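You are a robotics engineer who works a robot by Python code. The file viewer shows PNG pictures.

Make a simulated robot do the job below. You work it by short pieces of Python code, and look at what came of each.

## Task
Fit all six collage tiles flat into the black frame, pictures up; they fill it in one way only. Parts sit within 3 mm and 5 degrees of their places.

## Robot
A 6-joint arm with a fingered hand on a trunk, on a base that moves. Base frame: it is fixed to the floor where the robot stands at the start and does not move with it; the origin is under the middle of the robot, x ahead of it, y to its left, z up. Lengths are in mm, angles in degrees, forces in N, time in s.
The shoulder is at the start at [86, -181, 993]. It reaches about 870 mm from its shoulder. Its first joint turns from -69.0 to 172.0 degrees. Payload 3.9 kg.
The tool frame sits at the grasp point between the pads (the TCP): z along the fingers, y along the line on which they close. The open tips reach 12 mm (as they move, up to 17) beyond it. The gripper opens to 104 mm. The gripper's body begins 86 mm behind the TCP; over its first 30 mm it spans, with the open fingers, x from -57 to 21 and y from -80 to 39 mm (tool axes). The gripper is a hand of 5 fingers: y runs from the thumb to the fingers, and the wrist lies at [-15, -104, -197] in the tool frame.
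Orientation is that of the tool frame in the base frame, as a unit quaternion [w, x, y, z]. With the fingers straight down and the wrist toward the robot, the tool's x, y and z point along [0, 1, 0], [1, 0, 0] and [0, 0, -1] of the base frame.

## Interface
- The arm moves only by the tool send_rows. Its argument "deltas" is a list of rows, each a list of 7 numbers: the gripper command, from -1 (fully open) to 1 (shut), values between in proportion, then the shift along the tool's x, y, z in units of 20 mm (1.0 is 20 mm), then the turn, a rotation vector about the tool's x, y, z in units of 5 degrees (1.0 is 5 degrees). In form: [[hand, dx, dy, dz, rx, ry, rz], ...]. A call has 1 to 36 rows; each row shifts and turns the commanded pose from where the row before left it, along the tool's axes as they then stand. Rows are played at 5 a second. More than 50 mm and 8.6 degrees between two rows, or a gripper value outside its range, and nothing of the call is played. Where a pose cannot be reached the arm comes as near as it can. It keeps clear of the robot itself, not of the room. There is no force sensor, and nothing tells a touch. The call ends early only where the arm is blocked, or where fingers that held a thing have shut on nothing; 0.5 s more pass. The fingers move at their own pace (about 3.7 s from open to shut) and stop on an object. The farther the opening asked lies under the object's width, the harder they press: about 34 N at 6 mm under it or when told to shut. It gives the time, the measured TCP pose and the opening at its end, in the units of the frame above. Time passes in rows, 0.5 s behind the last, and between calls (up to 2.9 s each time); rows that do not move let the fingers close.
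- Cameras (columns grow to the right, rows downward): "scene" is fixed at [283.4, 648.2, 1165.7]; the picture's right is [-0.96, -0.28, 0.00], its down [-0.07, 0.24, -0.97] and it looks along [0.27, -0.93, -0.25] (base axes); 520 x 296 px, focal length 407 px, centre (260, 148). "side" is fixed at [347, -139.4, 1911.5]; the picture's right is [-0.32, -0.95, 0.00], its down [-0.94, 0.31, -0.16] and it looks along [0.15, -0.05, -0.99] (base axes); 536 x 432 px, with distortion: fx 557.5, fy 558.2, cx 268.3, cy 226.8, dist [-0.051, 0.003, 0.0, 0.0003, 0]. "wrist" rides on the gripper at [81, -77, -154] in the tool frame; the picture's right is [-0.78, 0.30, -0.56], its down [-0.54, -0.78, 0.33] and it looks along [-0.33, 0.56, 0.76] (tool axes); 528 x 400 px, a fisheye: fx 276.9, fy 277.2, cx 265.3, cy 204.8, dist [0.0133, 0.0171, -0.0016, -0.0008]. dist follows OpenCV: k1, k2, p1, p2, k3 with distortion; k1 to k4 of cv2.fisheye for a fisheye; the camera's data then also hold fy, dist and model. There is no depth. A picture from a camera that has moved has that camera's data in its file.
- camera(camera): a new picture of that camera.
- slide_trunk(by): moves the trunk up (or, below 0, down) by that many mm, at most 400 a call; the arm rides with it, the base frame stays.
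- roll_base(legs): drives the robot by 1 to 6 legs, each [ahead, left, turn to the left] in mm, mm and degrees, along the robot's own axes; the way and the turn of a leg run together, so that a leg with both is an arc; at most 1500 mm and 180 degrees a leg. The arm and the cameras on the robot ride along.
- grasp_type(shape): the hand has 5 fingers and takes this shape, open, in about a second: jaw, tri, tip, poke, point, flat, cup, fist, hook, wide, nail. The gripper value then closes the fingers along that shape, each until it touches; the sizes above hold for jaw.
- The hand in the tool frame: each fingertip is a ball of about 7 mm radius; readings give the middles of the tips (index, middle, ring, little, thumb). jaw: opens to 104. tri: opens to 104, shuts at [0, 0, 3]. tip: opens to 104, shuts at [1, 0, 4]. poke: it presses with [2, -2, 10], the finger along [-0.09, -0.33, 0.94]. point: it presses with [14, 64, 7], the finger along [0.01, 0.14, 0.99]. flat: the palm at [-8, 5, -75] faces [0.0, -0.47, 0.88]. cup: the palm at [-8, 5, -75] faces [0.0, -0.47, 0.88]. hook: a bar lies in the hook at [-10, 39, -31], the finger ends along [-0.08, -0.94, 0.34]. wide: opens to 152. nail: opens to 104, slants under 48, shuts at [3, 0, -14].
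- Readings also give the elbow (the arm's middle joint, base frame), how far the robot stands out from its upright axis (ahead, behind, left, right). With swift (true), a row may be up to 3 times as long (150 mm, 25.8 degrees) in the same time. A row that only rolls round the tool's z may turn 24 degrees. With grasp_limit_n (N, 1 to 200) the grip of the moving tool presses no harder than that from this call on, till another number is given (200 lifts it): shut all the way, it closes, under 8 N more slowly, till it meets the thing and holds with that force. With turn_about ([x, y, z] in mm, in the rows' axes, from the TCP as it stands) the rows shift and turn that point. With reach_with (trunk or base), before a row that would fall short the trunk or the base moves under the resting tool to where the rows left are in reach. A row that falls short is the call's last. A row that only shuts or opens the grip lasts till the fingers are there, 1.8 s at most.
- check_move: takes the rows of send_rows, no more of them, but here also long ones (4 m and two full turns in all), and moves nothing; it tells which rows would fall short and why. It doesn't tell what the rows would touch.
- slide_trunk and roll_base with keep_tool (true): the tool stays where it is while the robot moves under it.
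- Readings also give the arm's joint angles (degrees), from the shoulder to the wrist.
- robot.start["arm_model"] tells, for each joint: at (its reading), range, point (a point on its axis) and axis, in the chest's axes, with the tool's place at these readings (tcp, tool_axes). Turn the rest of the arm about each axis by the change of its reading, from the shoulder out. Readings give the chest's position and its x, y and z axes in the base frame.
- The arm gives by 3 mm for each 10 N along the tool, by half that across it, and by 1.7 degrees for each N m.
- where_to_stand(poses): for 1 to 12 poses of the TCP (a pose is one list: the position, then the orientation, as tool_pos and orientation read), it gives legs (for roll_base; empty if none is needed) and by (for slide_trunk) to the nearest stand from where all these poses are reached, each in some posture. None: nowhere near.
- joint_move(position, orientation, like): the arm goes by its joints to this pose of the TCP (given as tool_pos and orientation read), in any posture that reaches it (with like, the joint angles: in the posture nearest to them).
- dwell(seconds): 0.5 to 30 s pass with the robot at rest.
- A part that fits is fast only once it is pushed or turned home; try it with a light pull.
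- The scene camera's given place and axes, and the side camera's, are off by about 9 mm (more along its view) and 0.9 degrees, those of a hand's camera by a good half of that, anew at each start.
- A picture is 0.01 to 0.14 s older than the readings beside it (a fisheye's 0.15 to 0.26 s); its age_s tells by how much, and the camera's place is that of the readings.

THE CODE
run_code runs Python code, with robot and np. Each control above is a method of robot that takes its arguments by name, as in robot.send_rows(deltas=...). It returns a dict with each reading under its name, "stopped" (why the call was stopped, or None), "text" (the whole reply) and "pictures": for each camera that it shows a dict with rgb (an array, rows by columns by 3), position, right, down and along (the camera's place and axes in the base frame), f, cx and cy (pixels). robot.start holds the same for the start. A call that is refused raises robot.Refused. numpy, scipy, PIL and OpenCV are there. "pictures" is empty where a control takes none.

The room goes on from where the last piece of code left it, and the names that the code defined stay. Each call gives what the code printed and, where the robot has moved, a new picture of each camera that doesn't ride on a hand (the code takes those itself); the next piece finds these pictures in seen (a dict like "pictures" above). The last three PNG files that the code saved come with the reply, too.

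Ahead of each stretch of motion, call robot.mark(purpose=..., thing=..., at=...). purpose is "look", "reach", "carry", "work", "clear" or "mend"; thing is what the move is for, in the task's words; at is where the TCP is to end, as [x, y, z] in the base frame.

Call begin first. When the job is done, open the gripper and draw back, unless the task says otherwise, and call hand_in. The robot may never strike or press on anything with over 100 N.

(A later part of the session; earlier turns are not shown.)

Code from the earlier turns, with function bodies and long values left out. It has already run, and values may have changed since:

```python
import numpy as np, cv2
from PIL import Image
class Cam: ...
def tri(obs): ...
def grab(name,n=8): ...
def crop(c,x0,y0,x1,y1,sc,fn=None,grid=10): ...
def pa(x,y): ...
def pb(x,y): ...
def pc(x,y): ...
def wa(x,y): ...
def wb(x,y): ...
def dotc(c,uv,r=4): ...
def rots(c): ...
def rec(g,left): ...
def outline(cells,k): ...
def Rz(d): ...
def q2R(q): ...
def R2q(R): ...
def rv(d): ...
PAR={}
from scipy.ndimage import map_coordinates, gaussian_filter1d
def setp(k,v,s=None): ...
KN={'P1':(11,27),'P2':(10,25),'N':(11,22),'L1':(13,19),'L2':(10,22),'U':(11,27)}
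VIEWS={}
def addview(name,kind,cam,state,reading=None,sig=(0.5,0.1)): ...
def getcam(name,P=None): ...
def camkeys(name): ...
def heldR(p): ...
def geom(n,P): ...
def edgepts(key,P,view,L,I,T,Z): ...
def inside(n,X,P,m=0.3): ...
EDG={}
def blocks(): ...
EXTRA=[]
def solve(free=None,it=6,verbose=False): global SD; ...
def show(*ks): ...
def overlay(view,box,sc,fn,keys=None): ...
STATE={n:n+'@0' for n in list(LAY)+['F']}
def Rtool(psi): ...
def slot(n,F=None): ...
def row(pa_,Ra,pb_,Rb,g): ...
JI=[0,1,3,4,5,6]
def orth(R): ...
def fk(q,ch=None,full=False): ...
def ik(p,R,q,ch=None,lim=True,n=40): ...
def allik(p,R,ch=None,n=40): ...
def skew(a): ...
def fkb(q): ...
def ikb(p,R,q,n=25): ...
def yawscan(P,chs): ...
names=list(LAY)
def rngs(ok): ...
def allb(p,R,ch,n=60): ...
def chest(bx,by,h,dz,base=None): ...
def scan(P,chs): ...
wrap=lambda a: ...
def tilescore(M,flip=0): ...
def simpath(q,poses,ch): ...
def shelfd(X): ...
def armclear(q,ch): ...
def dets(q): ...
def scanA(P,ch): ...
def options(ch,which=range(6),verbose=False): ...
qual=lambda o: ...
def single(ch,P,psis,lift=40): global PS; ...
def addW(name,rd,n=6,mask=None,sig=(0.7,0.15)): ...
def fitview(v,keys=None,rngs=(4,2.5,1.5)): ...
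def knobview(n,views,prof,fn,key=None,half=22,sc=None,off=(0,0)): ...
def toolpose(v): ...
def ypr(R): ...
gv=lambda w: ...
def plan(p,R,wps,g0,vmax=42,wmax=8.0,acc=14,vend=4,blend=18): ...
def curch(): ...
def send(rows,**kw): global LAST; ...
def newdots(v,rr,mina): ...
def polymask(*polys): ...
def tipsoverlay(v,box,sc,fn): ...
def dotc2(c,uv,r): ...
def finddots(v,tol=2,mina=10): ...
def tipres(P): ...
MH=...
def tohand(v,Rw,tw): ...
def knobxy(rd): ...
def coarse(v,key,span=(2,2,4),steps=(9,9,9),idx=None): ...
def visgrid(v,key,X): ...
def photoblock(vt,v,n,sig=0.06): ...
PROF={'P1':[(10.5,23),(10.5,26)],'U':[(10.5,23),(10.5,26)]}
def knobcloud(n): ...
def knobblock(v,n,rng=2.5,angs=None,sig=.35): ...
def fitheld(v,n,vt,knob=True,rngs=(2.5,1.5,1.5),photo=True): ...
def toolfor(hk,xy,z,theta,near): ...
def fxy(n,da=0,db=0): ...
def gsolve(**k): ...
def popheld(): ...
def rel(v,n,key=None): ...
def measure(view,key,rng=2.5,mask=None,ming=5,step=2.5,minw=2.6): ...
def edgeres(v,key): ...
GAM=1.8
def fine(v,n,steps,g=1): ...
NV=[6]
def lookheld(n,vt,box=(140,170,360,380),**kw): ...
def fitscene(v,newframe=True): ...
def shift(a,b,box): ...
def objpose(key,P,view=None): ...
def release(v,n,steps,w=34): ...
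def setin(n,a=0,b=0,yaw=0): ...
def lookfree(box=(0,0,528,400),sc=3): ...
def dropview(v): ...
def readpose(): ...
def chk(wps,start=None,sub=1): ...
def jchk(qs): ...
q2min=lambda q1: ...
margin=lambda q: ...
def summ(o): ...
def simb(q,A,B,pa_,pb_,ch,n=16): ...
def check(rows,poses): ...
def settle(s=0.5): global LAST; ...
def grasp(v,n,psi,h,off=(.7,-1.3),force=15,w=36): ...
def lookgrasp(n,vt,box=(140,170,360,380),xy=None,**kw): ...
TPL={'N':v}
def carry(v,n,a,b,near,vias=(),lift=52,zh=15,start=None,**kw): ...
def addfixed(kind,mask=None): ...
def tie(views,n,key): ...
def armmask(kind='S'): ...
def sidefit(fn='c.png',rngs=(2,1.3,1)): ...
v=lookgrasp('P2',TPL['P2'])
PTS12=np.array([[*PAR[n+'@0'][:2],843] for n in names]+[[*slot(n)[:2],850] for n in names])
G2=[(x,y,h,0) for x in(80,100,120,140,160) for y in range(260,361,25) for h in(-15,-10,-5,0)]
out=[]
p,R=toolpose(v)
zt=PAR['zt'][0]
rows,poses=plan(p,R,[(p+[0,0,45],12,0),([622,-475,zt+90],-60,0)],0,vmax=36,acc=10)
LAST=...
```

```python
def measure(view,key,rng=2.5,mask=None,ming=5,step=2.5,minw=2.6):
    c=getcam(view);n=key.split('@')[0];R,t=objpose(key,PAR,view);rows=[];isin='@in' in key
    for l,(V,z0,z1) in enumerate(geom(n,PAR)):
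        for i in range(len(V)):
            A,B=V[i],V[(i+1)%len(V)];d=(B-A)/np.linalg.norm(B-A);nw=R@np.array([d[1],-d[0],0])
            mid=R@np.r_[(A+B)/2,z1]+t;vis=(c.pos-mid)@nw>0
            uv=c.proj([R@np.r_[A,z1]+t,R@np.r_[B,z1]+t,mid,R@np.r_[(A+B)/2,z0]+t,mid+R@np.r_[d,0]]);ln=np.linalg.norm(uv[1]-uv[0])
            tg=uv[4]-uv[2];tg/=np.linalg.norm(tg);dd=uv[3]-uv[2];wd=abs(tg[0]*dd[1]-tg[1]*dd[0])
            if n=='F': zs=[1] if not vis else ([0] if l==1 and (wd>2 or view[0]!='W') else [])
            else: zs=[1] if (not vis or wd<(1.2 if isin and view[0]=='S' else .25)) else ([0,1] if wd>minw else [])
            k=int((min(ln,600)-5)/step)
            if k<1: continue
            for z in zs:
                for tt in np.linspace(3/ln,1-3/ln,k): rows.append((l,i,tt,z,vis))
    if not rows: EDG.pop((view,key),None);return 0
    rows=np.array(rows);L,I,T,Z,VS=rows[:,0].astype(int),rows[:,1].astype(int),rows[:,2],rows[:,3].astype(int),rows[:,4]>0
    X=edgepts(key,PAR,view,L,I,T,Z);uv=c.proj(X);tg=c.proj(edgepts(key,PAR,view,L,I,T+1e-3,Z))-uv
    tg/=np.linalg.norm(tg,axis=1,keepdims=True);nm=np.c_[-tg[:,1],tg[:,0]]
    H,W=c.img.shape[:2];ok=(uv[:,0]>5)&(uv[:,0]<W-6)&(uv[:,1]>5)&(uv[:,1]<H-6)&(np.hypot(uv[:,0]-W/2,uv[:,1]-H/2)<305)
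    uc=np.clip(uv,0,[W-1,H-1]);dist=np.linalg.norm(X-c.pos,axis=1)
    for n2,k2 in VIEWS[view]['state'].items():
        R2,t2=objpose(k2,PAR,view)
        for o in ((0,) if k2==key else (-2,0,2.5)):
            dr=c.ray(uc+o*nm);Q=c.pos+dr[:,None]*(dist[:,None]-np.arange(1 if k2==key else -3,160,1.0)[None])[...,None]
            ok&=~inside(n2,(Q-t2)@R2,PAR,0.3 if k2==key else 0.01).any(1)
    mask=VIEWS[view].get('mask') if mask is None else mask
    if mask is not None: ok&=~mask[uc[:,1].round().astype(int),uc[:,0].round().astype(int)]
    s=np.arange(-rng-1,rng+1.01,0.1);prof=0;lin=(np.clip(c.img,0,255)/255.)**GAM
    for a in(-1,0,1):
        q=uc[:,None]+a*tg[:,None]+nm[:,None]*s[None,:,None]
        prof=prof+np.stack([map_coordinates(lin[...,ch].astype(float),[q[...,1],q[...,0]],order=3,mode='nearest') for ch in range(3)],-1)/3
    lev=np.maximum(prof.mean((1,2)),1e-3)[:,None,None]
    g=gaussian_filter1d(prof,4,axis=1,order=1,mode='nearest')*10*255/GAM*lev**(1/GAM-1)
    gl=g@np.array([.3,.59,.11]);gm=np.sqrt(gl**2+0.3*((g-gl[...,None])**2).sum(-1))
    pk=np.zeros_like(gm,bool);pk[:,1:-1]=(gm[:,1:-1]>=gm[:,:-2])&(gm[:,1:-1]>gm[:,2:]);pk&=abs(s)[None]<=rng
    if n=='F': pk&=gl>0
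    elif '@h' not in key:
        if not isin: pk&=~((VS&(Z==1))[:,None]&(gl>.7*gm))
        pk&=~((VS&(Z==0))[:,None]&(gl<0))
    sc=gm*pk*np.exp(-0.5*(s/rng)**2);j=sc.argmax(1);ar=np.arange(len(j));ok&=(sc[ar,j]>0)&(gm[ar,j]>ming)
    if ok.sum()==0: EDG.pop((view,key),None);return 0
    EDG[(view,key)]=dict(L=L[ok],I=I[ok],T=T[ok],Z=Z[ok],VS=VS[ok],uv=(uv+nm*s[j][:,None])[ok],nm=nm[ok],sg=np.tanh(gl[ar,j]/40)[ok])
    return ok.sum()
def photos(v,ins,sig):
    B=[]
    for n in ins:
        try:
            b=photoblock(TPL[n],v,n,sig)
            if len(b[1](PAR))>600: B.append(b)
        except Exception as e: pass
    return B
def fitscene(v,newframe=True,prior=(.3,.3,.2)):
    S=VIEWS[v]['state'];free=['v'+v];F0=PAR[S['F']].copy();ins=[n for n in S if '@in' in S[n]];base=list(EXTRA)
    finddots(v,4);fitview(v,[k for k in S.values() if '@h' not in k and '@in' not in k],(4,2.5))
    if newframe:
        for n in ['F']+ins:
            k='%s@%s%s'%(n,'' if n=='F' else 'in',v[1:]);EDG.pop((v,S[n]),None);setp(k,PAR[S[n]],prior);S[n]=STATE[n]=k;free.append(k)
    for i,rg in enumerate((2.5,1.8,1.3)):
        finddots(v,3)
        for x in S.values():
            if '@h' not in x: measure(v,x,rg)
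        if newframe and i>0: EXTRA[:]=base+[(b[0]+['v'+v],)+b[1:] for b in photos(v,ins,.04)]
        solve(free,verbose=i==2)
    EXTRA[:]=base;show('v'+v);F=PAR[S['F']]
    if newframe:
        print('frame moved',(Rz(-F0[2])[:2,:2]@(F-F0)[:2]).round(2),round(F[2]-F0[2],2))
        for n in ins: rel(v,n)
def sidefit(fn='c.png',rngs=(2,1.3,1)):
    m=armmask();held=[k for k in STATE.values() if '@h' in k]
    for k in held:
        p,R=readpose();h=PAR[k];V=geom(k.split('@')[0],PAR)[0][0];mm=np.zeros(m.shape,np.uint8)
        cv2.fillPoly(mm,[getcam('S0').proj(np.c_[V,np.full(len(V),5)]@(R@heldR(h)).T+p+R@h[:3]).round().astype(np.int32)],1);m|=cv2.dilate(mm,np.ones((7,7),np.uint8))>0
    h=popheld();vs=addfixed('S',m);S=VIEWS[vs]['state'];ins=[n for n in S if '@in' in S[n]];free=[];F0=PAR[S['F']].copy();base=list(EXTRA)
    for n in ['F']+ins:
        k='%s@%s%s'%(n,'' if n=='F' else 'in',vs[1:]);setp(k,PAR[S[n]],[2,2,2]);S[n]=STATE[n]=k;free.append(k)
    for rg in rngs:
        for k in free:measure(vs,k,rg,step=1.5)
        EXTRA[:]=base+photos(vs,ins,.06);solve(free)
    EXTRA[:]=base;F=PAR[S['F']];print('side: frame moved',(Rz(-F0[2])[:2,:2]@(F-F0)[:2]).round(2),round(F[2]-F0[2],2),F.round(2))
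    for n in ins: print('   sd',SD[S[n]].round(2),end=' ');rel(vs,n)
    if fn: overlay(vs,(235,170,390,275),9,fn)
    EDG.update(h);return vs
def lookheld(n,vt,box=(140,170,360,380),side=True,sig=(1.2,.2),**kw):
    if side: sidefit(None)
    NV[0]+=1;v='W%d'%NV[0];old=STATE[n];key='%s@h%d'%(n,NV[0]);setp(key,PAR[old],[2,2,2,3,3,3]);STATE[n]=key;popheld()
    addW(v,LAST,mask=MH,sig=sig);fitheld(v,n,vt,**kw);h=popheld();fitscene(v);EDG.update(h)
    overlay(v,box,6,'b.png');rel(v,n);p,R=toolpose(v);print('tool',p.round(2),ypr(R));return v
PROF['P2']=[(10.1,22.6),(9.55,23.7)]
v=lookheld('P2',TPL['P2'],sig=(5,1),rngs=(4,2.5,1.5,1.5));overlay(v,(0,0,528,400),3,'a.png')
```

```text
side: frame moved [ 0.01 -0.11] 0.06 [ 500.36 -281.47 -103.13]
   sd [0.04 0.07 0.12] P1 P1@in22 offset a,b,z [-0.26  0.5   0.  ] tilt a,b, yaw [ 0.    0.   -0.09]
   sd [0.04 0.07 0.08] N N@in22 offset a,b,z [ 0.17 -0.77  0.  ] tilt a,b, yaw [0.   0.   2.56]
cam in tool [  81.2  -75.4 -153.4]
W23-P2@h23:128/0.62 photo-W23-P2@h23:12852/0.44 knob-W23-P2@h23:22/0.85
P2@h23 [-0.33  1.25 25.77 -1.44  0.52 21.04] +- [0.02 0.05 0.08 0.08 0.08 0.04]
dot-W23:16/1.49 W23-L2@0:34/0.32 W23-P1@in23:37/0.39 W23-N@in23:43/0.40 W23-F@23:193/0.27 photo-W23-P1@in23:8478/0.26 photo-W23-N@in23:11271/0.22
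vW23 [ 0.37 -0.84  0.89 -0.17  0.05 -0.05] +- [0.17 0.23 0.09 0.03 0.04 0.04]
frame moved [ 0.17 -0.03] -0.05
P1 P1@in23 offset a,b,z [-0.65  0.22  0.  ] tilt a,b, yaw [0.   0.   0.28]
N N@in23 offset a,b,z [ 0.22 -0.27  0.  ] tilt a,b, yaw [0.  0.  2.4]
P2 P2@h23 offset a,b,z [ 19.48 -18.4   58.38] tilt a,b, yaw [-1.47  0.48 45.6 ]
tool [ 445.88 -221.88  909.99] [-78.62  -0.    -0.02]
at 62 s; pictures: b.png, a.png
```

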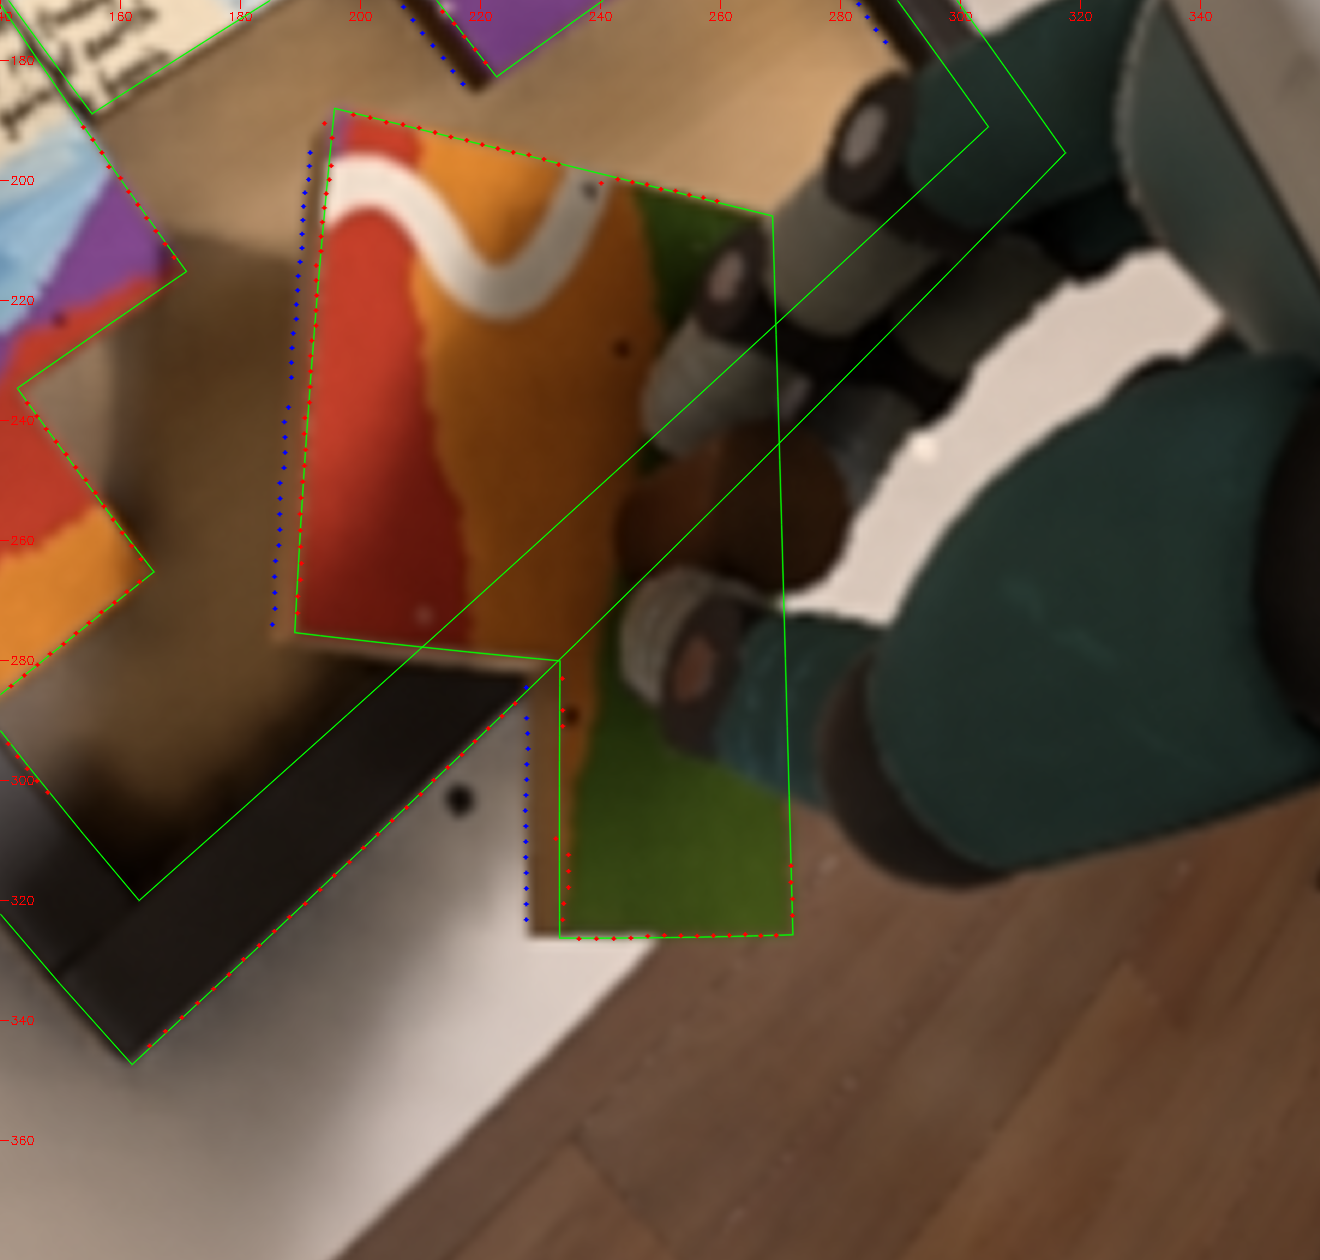

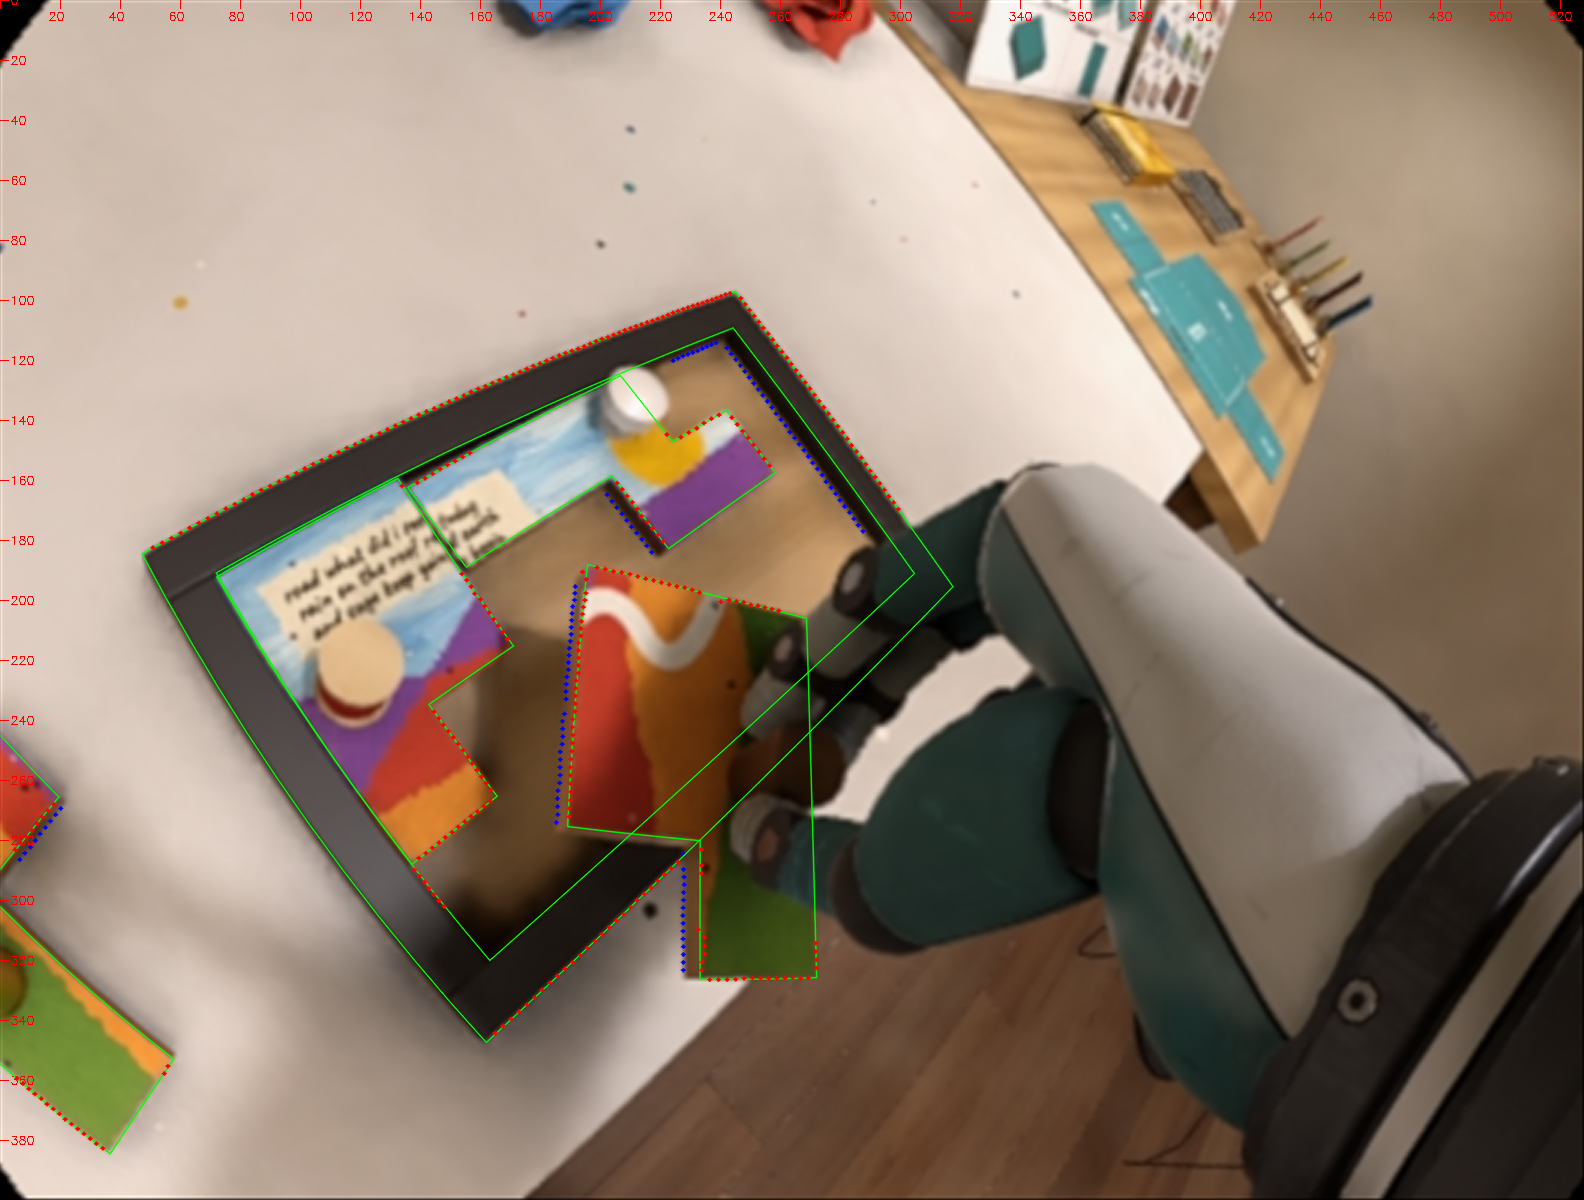

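```python
photoblock.__defaults__=(0.06,)
p,R=toolpose(v);pt,psi,tl=toolfor(STATE['P2'],fxy('P2',3,-.1),zt+6+14.5,slot('P2')[2],-124)
rows,poses=plan(p,R,[(pt+[0,0,18],psi,0,tl),(pt,psi,0,tl)],0,vmax=36,acc=10,blend=12)
if check(rows,poses):
    robot.mark(purpose='carry',thing='collage tile with the cork',at=(pt-[0,0,14]).tolist());r=send(rows,grasp_limit_n=5);settle();print('aim',pt.round(2),psi,tl)
    v=lookheld('P2',TPL['P2'],box=(110,140,360,390));edgeres(v,STATE['P2']);h0=PAR[STATE['P2']].copy()
    fitheld(v,'P2',TPL['P2'],photo=False);rel(v,'P2');PAR[STATE['P2']]=h0
```

```text
9 rows {'ok': True, 'mg': 10.9, 'sg': 0.34, 'dq': 6.1, 'end': [21.0, 18.0, 68.0, -19.0, -102.0, 109.0]} shelf 179.0 | every row is in reach
stopped None t 64.0 pos [467.4, -209.2, 867.8] ypr [-123.97   -1.06   -1.11] w 12.5 tips [[8.6, 13.0, 3.7], [-9.0, 13.0, 3.5], [-0.2, -14.3, 2.6]] q [20.6, 18.5, 0.0, 69.3, -18.5, -103.0, 108.8] [-439.0, 18.0]
["joints allow a turn about the tool's z of: [60.0, -220.0]"]
settled t 64.5 pos [467.7, -209.1, 867.8] [-123.97   -1.06   -1.11] w 12.5 [[8.6, 13.0, 3.7], [-9.0, 13.0, 3.5], [-0.2, -14.3, 2.6]] [20.6, 18.5, 0.0, 69.3, -18.5, -103.0, 108.7]
aim [ 467.96 -209.9   866.07] -124.22 [-1.24223973 -0.89940709 -0.00282648]
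side: frame moved [-0.15  0.05] 0.05 [ 500.38 -281.49 -103.13]
   sd [0.13 0.17 0.34] P1 P1@in24 offset a,b,z [0.08 0.8  0.  ] tilt a,b, yaw [ 0.    0.   -0.07]
   sd [0.04 0.07 0.08] N N@in24 offset a,b,z [ 0.18 -0.78  0.  ] tilt a,b, yaw [0.   0.   2.55]
cam in tool [  81.1  -78.5 -153. ]
W25-P2@h25:138/0.68 photo-W25-P2@h25:12852/0.32 knob-W25-P2@h25:23/1.21
P2@h25 [-0.89  1.08 26.07 -1.43  0.71 22.24] +- [0.04 0.07 0.12 0.12 0.12 0.06]
dot-W25:10/2.00 W25-P1@in25:59/0.67 W25-N@in25:119/0.45 W25-F@25:392/0.50 photo-W25-P1@in25:7182/0.40 photo-W25-N@in25:11064/0.21
vW25 [-1.33 -2.03  0.4  -0.14  0.18 -0.02] +- [0.2  0.14 0.09 0.03 0.04 0.03]
frame moved [-0.16  0.1 ] -0.12
P1 P1@in25 offset a,b,z [-0.08  0.23  0.  ] tilt a,b, yaw [0.   0.   0.35]
N N@in25 offset a,b,z [ 0.57 -0.35  0.  ] tilt a,b, yaw [0.   0.   2.55]
P2 P2@h25 offset a,b,z [ 1.92 -0.18 14.66] tilt a,b, yaw [0.05 0.54 1.25]
tool [ 468.78 -209.13  866.58] [-124.24   -0.88   -0.95]
W25 P2@h25 00t:4/-0.29 01t:24/-0.15 02b:33/0.09 02t:32/0.08 04b:16/0.14 04t:16/-0.17 05t:13/-0.13
W25-P2@h25:139/0.42 knob-W25-P2@h25:24/1.23
P2@h25 [-1.03  1.15 25.79 -2.05  0.31 22.15] +- [0.08 0.09 0.16 0.24 0.22 0.11]
P2 P2@h25 offset a,b,z [ 1.93 -0.33 14.94] tilt a,b, yaw [-0.68  0.39  1.16]
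at 65 s; pictures: scene, side, b.png
```

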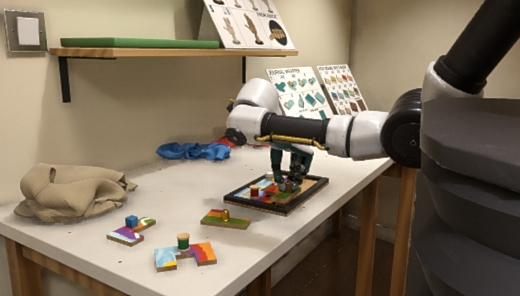

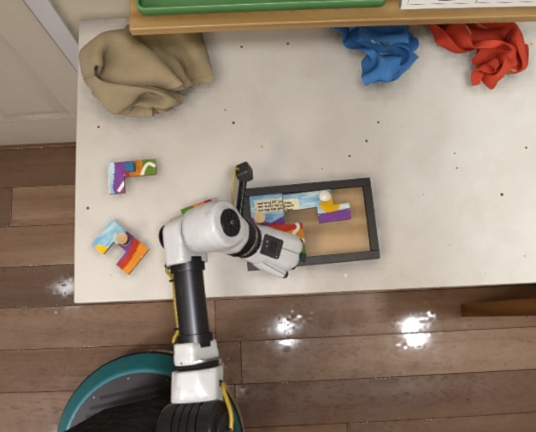

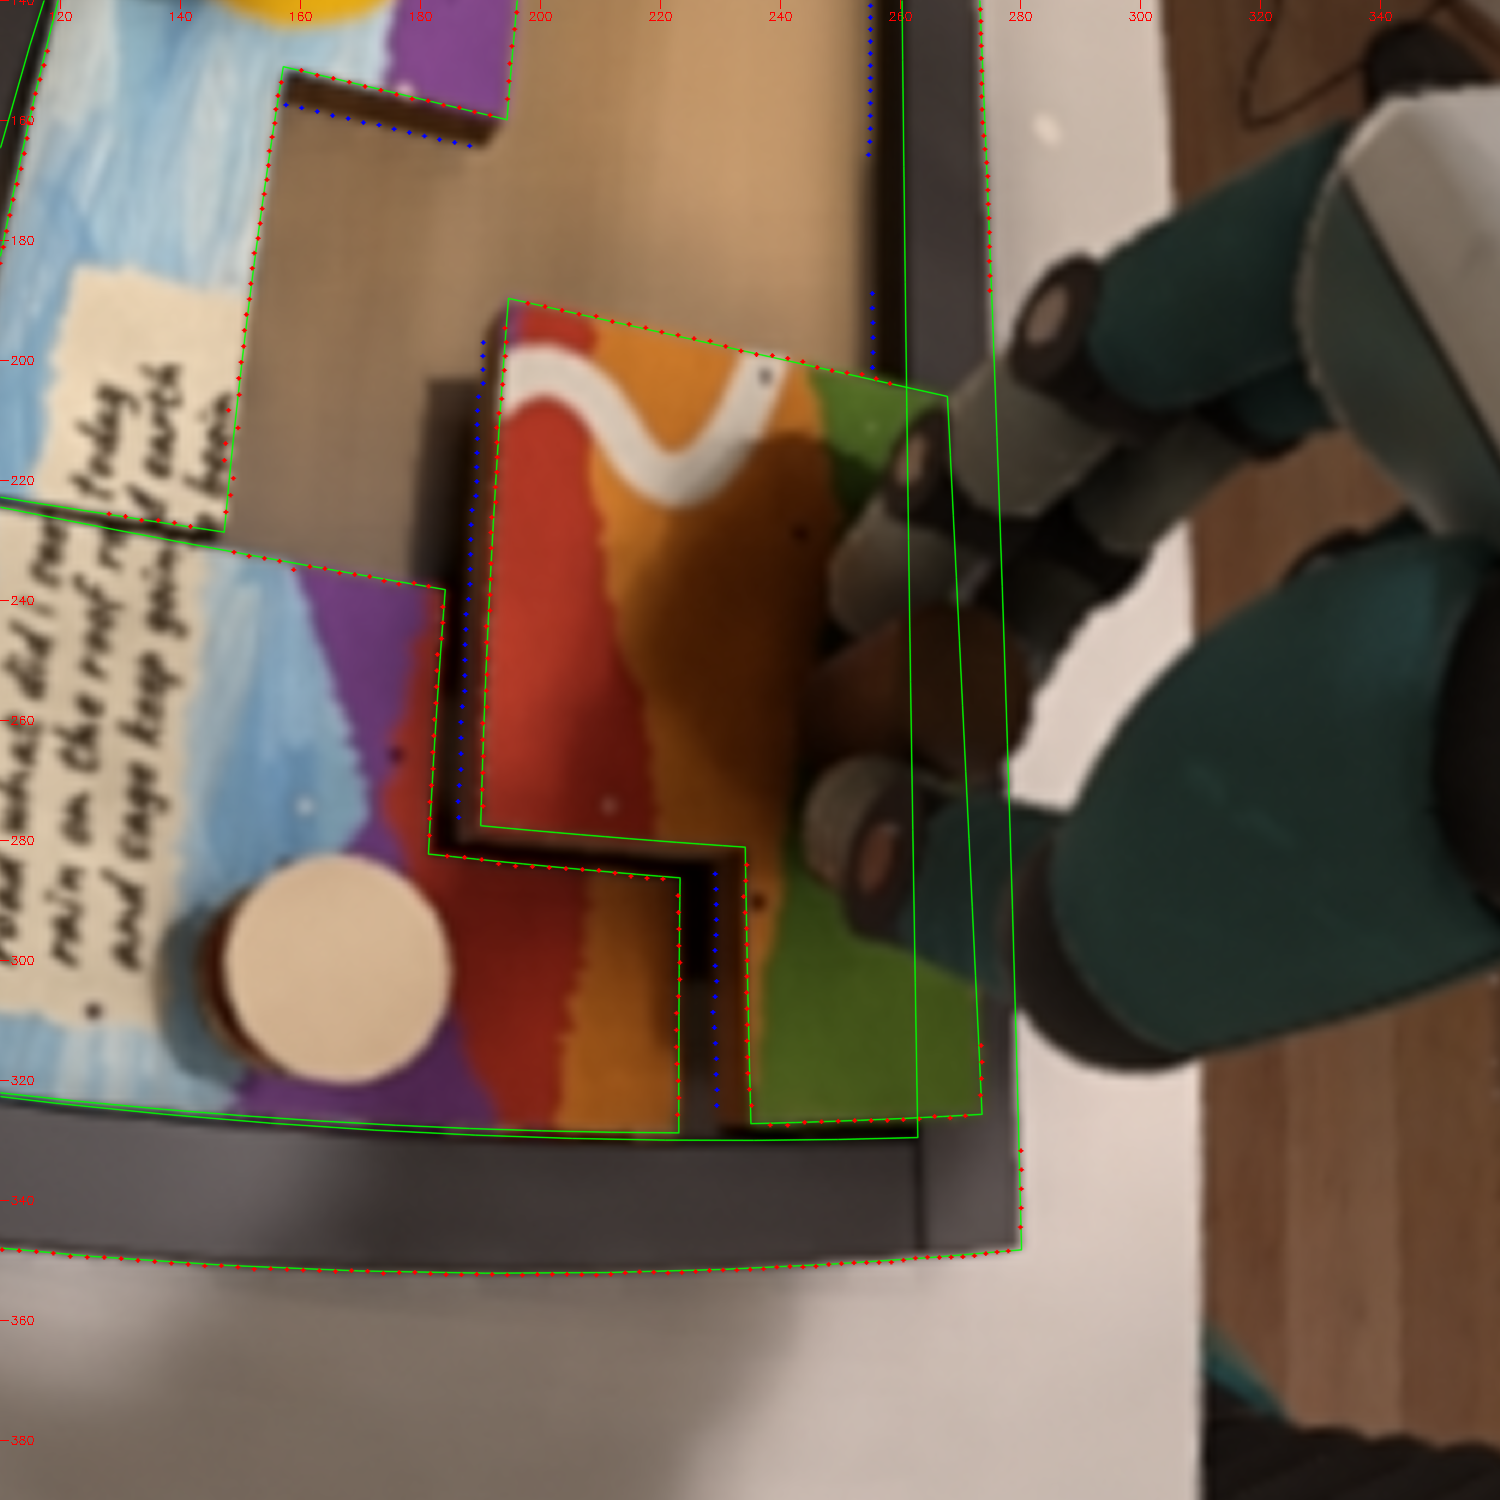

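```python
rows,poses=fine(v,'P2',[(1.9,.1,12.5,.2,.2,.2),(1.9,.15,10,.3,0,.05),(1.8,.15,6,.3,0,.05),(1.0,0,2.5,.3,0,0),(-.5,-.3,.8,.3,0,0)])
if check(rows,poses):
    robot.mark(purpose='carry',thing='collage tile with the cork',at=poses[-1][0].tolist())
    r=send(rows);settle();print('aim',poses[-1][0].round(2),ypr(poses[-1][1]));v=lookheld('P2',TPL['P2'],box=(110,140,360,390),side=False)
```

```text
5 rows {'ok': True, 'mg': 12.8, 'sg': 0.34, 'dq': 1.4, 'end': [22.0, 18.0, 65.0, -19.0, -100.0, 111.0]} shelf 183.0 | every row is in reach
stopped None t 66.6 pos [469.3, -207.3, 851.5] ypr [-125.38   -1.69   -1.14] w 12.5 tips [[8.6, 13.0, 3.7], [-9.0, 13.0, 3.5], [0.0, -13.6, 2.8]] q [21.1, 17.5, 0.0, 66.2, -19.5, -101.1, 111.1] [-439.0, 18.0]
["joints allow a turn about the tool's z of: [60.0, -220.0]"]
settled t 67.1 pos [469.2, -207.3, 851.5] [-125.38   -1.69   -1.14] w 12.5 [[8.6, 13.0, 3.7], [-9.0, 13.0, 3.5], [0.0, -13.6, 2.8]] [21.1, 17.5, 0.0, 66.2, -19.5, -101.1, 111.1]
aim [ 469.18 -206.51  852.71] [-125.49   -1.48   -1.04]
cam in tool [  80.8  -77.3 -155.9]
W26-P2@h26:83/0.44 photo-W26-P2@h26:12867/0.30 knob-W26-P2@h26:21/2.11
P2@h26 [-0.77  0.94 26.04 -0.89  0.79 22.36] +- [0.05 0.09 0.15 0.14 0.13 0.07]
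dot-W26:10/1.30 W26-P1@in26:17/0.75 W26-N@in26:127/0.54 W26-F@26:412/0.51 photo-W26-P1@in26:7053/0.33 photo-W26-N@in26:11049/0.21
vW26 [-0.91 -0.9   0.2  -0.16  0.13 -0.05] +- [0.22 0.13 0.09 0.03 0.04 0.03]
frame moved [0.03 0.09] 0.04
P1 P1@in26 offset a,b,z [-0.09  0.18  0.  ] tilt a,b, yaw [0.   0.   0.38]
N N@in26 offset a,b,z [ 0.59 -0.36  0.  ] tilt a,b, yaw [0.   0.   2.54]
P2 P2@h26 offset a,b,z [0.06 0.29 1.1 ] tilt a,b, yaw [ 0.89 -0.17  0.14]
tool [ 469.45 -207.29  852.98] [-125.43   -1.53   -1.09]
at 67 s; pictures: scene, side, b.png
```

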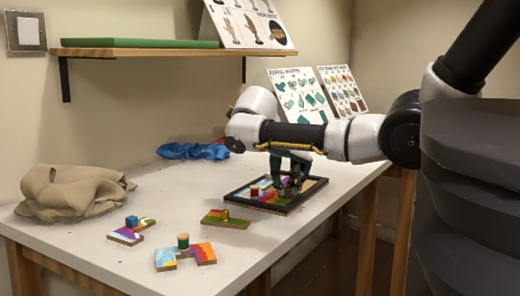

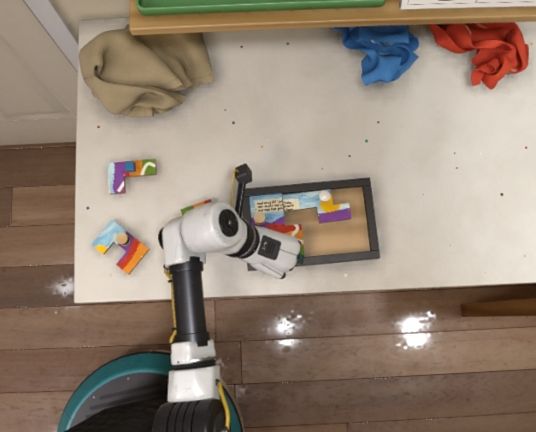

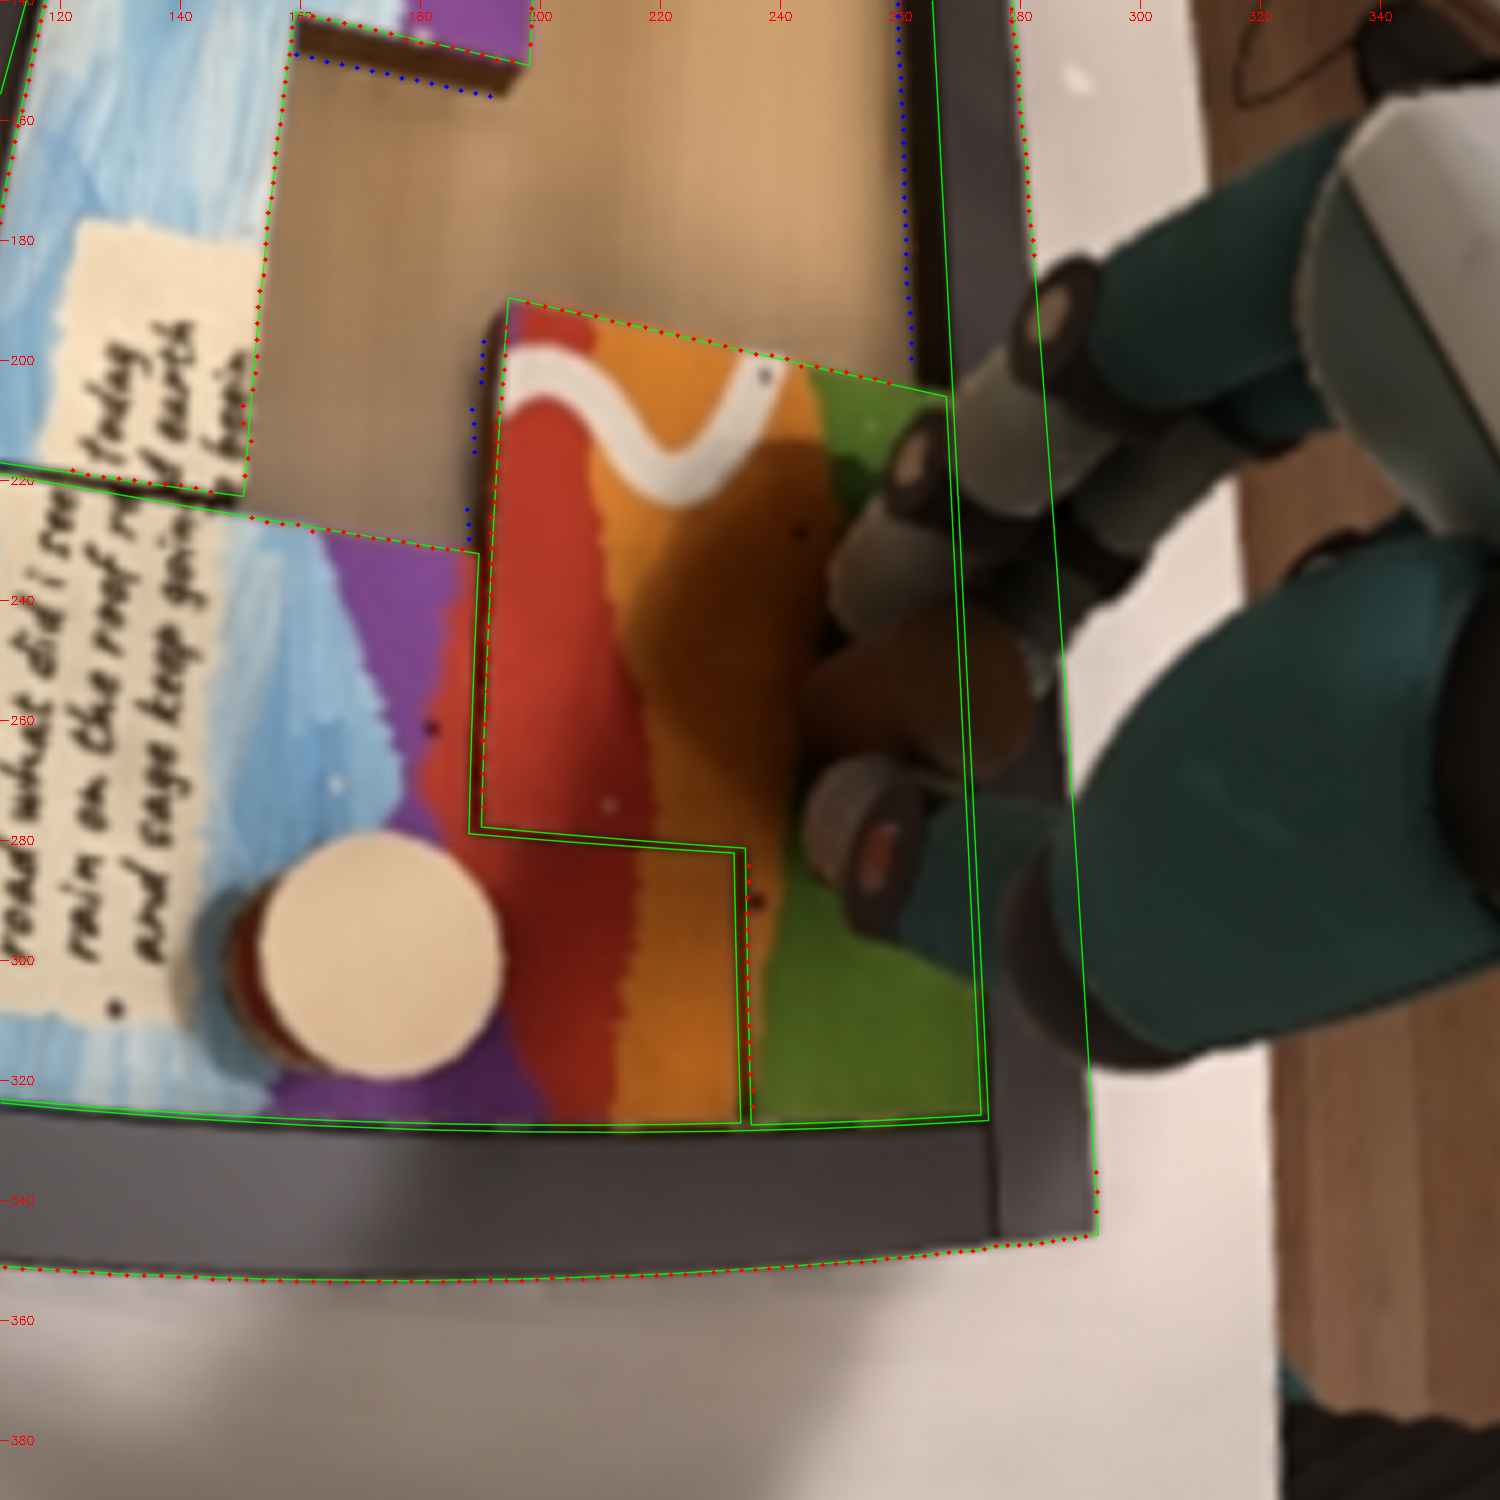

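```python
rows,(p,R)=release(v,'P2',[(-.6,-.4,.8,.5,0,0),(-.6,-.5,-.2,.4,0,0)],w=32)
zt=PAR['zt'][0];T=PAR['L1@0'];ps=T[2];tg=np.array([T[0],T[1],zt+48])-Rtool(ps)@[0,0,0]
rows2,poses=plan(p,R,[(p+[0,0,48],-125,42),(tg+[0,0,26],ps,42),(tg,ps,42)],34,vmax=38,acc=12)
print([(x[0][2]-zt).round() for x in poses])
if check(rows+rows2,poses):
    robot.mark(purpose='carry',thing='collage tile with the cork',at=p.tolist());r=send(rows)
    if not r['stopped']:
        robot.mark(purpose='reach',thing='collage tile with the blue cube',at=(tg-[0,0,24]).tolist());r=send(rows2);settle()
        setin('P2',-.3,-.3);v=lookfree();print('aim',tg);edgeres(v,'L1@0');sidefit()
        c=getcam(v);R_,t_=objpose('L1@0',PAR);u=c.proj(t_+[0,0,18])[0];box=(u[0]-30,u[1]-30,u[0]+30,u[1]+30);o=crop(c,*box,14,grid=0)
        for z in(9,27): cv2.polylines(o,[np.round((c.proj(np.array([[9,9,z],[-9,9,z],[-9,-9,z],[9,-9,z]])@R_.T+t_)-box[:2])*14).astype(np.int32)],True,(0,255,0),1)
        Image.fromarray(o).save('b.png')
```

```text
[np.float64(32.0), np.float64(41.0), np.float64(61.0), np.float64(80.0), np.float64(79.0), np.float64(79.0), np.float64(78.0), np.float64(78.0), np.float64(78.0), np.float64(77.0), np.float64(77.0), np.float64(76.0), np.float64(76.0), np.float64(76.0), np.float64(75.0), np.float64(75.0), np.float64(74.0), np.float64(73.0), np.float64(57.0), np.float64(48.0)]
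22 rows {'ok': True, 'mg': 8.1, 'sg': 0.31, 'dq': 7.8, 'end': [36.0, -1.0, 54.0, -7.0, -53.0, 11.0]} shelf 157.0 | every row is in reach
stopped None t 69.0 pos [467.8, -206.9, 850.6] ypr [-125.28   -1.84   -0.5 ] w 30.9 tips [[8.4, 24.0, 4.3], [-10.1, 23.1, 4.2], [-0.3, -24.8, 3.3]] q [21.1, 17.3, 0.0, 65.8, -19.9, -101.2, 110.9] [-439.0, 18.0]
["joints allow a turn about the tool's z of: [60.0, -220.0]"]
stopped None t 73.4 pos [718.7, 19.6, 865.3] ypr [-12.91  -0.43  -0.2 ] w 39.5 tips [[8.0, 28.0, 3.4], [-9.0, 27.9, 3.9], [-0.1, -29.0, 2.8]] q [35.7, -1.2, 0.0, 54.6, -7.9, -53.4, 10.8] [-439.0, 18.0]
["joints allow a turn about the tool's z of: [60.0, -50.0]"]
settled t 73.9 pos [718.1, 18.2, 865.6] [-12.91  -0.43  -0.2 ] w 39.5 [[8.0, 28.0, 3.4], [-9.0, 27.9, 3.9], [-0.1, -29.0, 2.8]] [35.7, -1.2, 0.0, 54.7, -7.9, -53.5, 10.8]
cam in tool [  82.8  -77.4 -154.8]
dot-W27:4/0.52 W27-L1@0:48/0.37 W27-U@0:73/0.13
vW27 [ 0.11  0.35  0.56  0.09 -0.11  0.01] +- [0.48 0.4  0.18 0.1  0.12 0.08]
tool [718.07  19.77 865.65] [-12.95  -0.29  -0.24]
aim [718.5373185   18.06086981 867.80809329]
W27 L1@0 00t:14/-0.00 01b:3/-0.00 01t:7/-0.02 03t:24/-0.05
side: frame moved [ 0.06 -0.17] 0.05 [ 500.42 -281.44 -103.16]
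   sd [0.04 0.07 0.12] P1 P1@in28 offset a,b,z [-0.39  0.65  0.  ] tilt a,b, yaw [0.   0.   0.31]
   sd [0.05 0.05 0.08] P2 P2@in28 offset a,b,z [ 0.06 -0.75  0.  ] tilt a,b, yaw [ 0.    0.   -0.47]
   sd [0.04 0.07 0.08] N N@in28 offset a,b,z [ 0.23 -0.79  0.  ] tilt a,b, yaw [0.   0.   2.57]
at 74 s; pictures: scene, side, a.png, c.png, b.png
```

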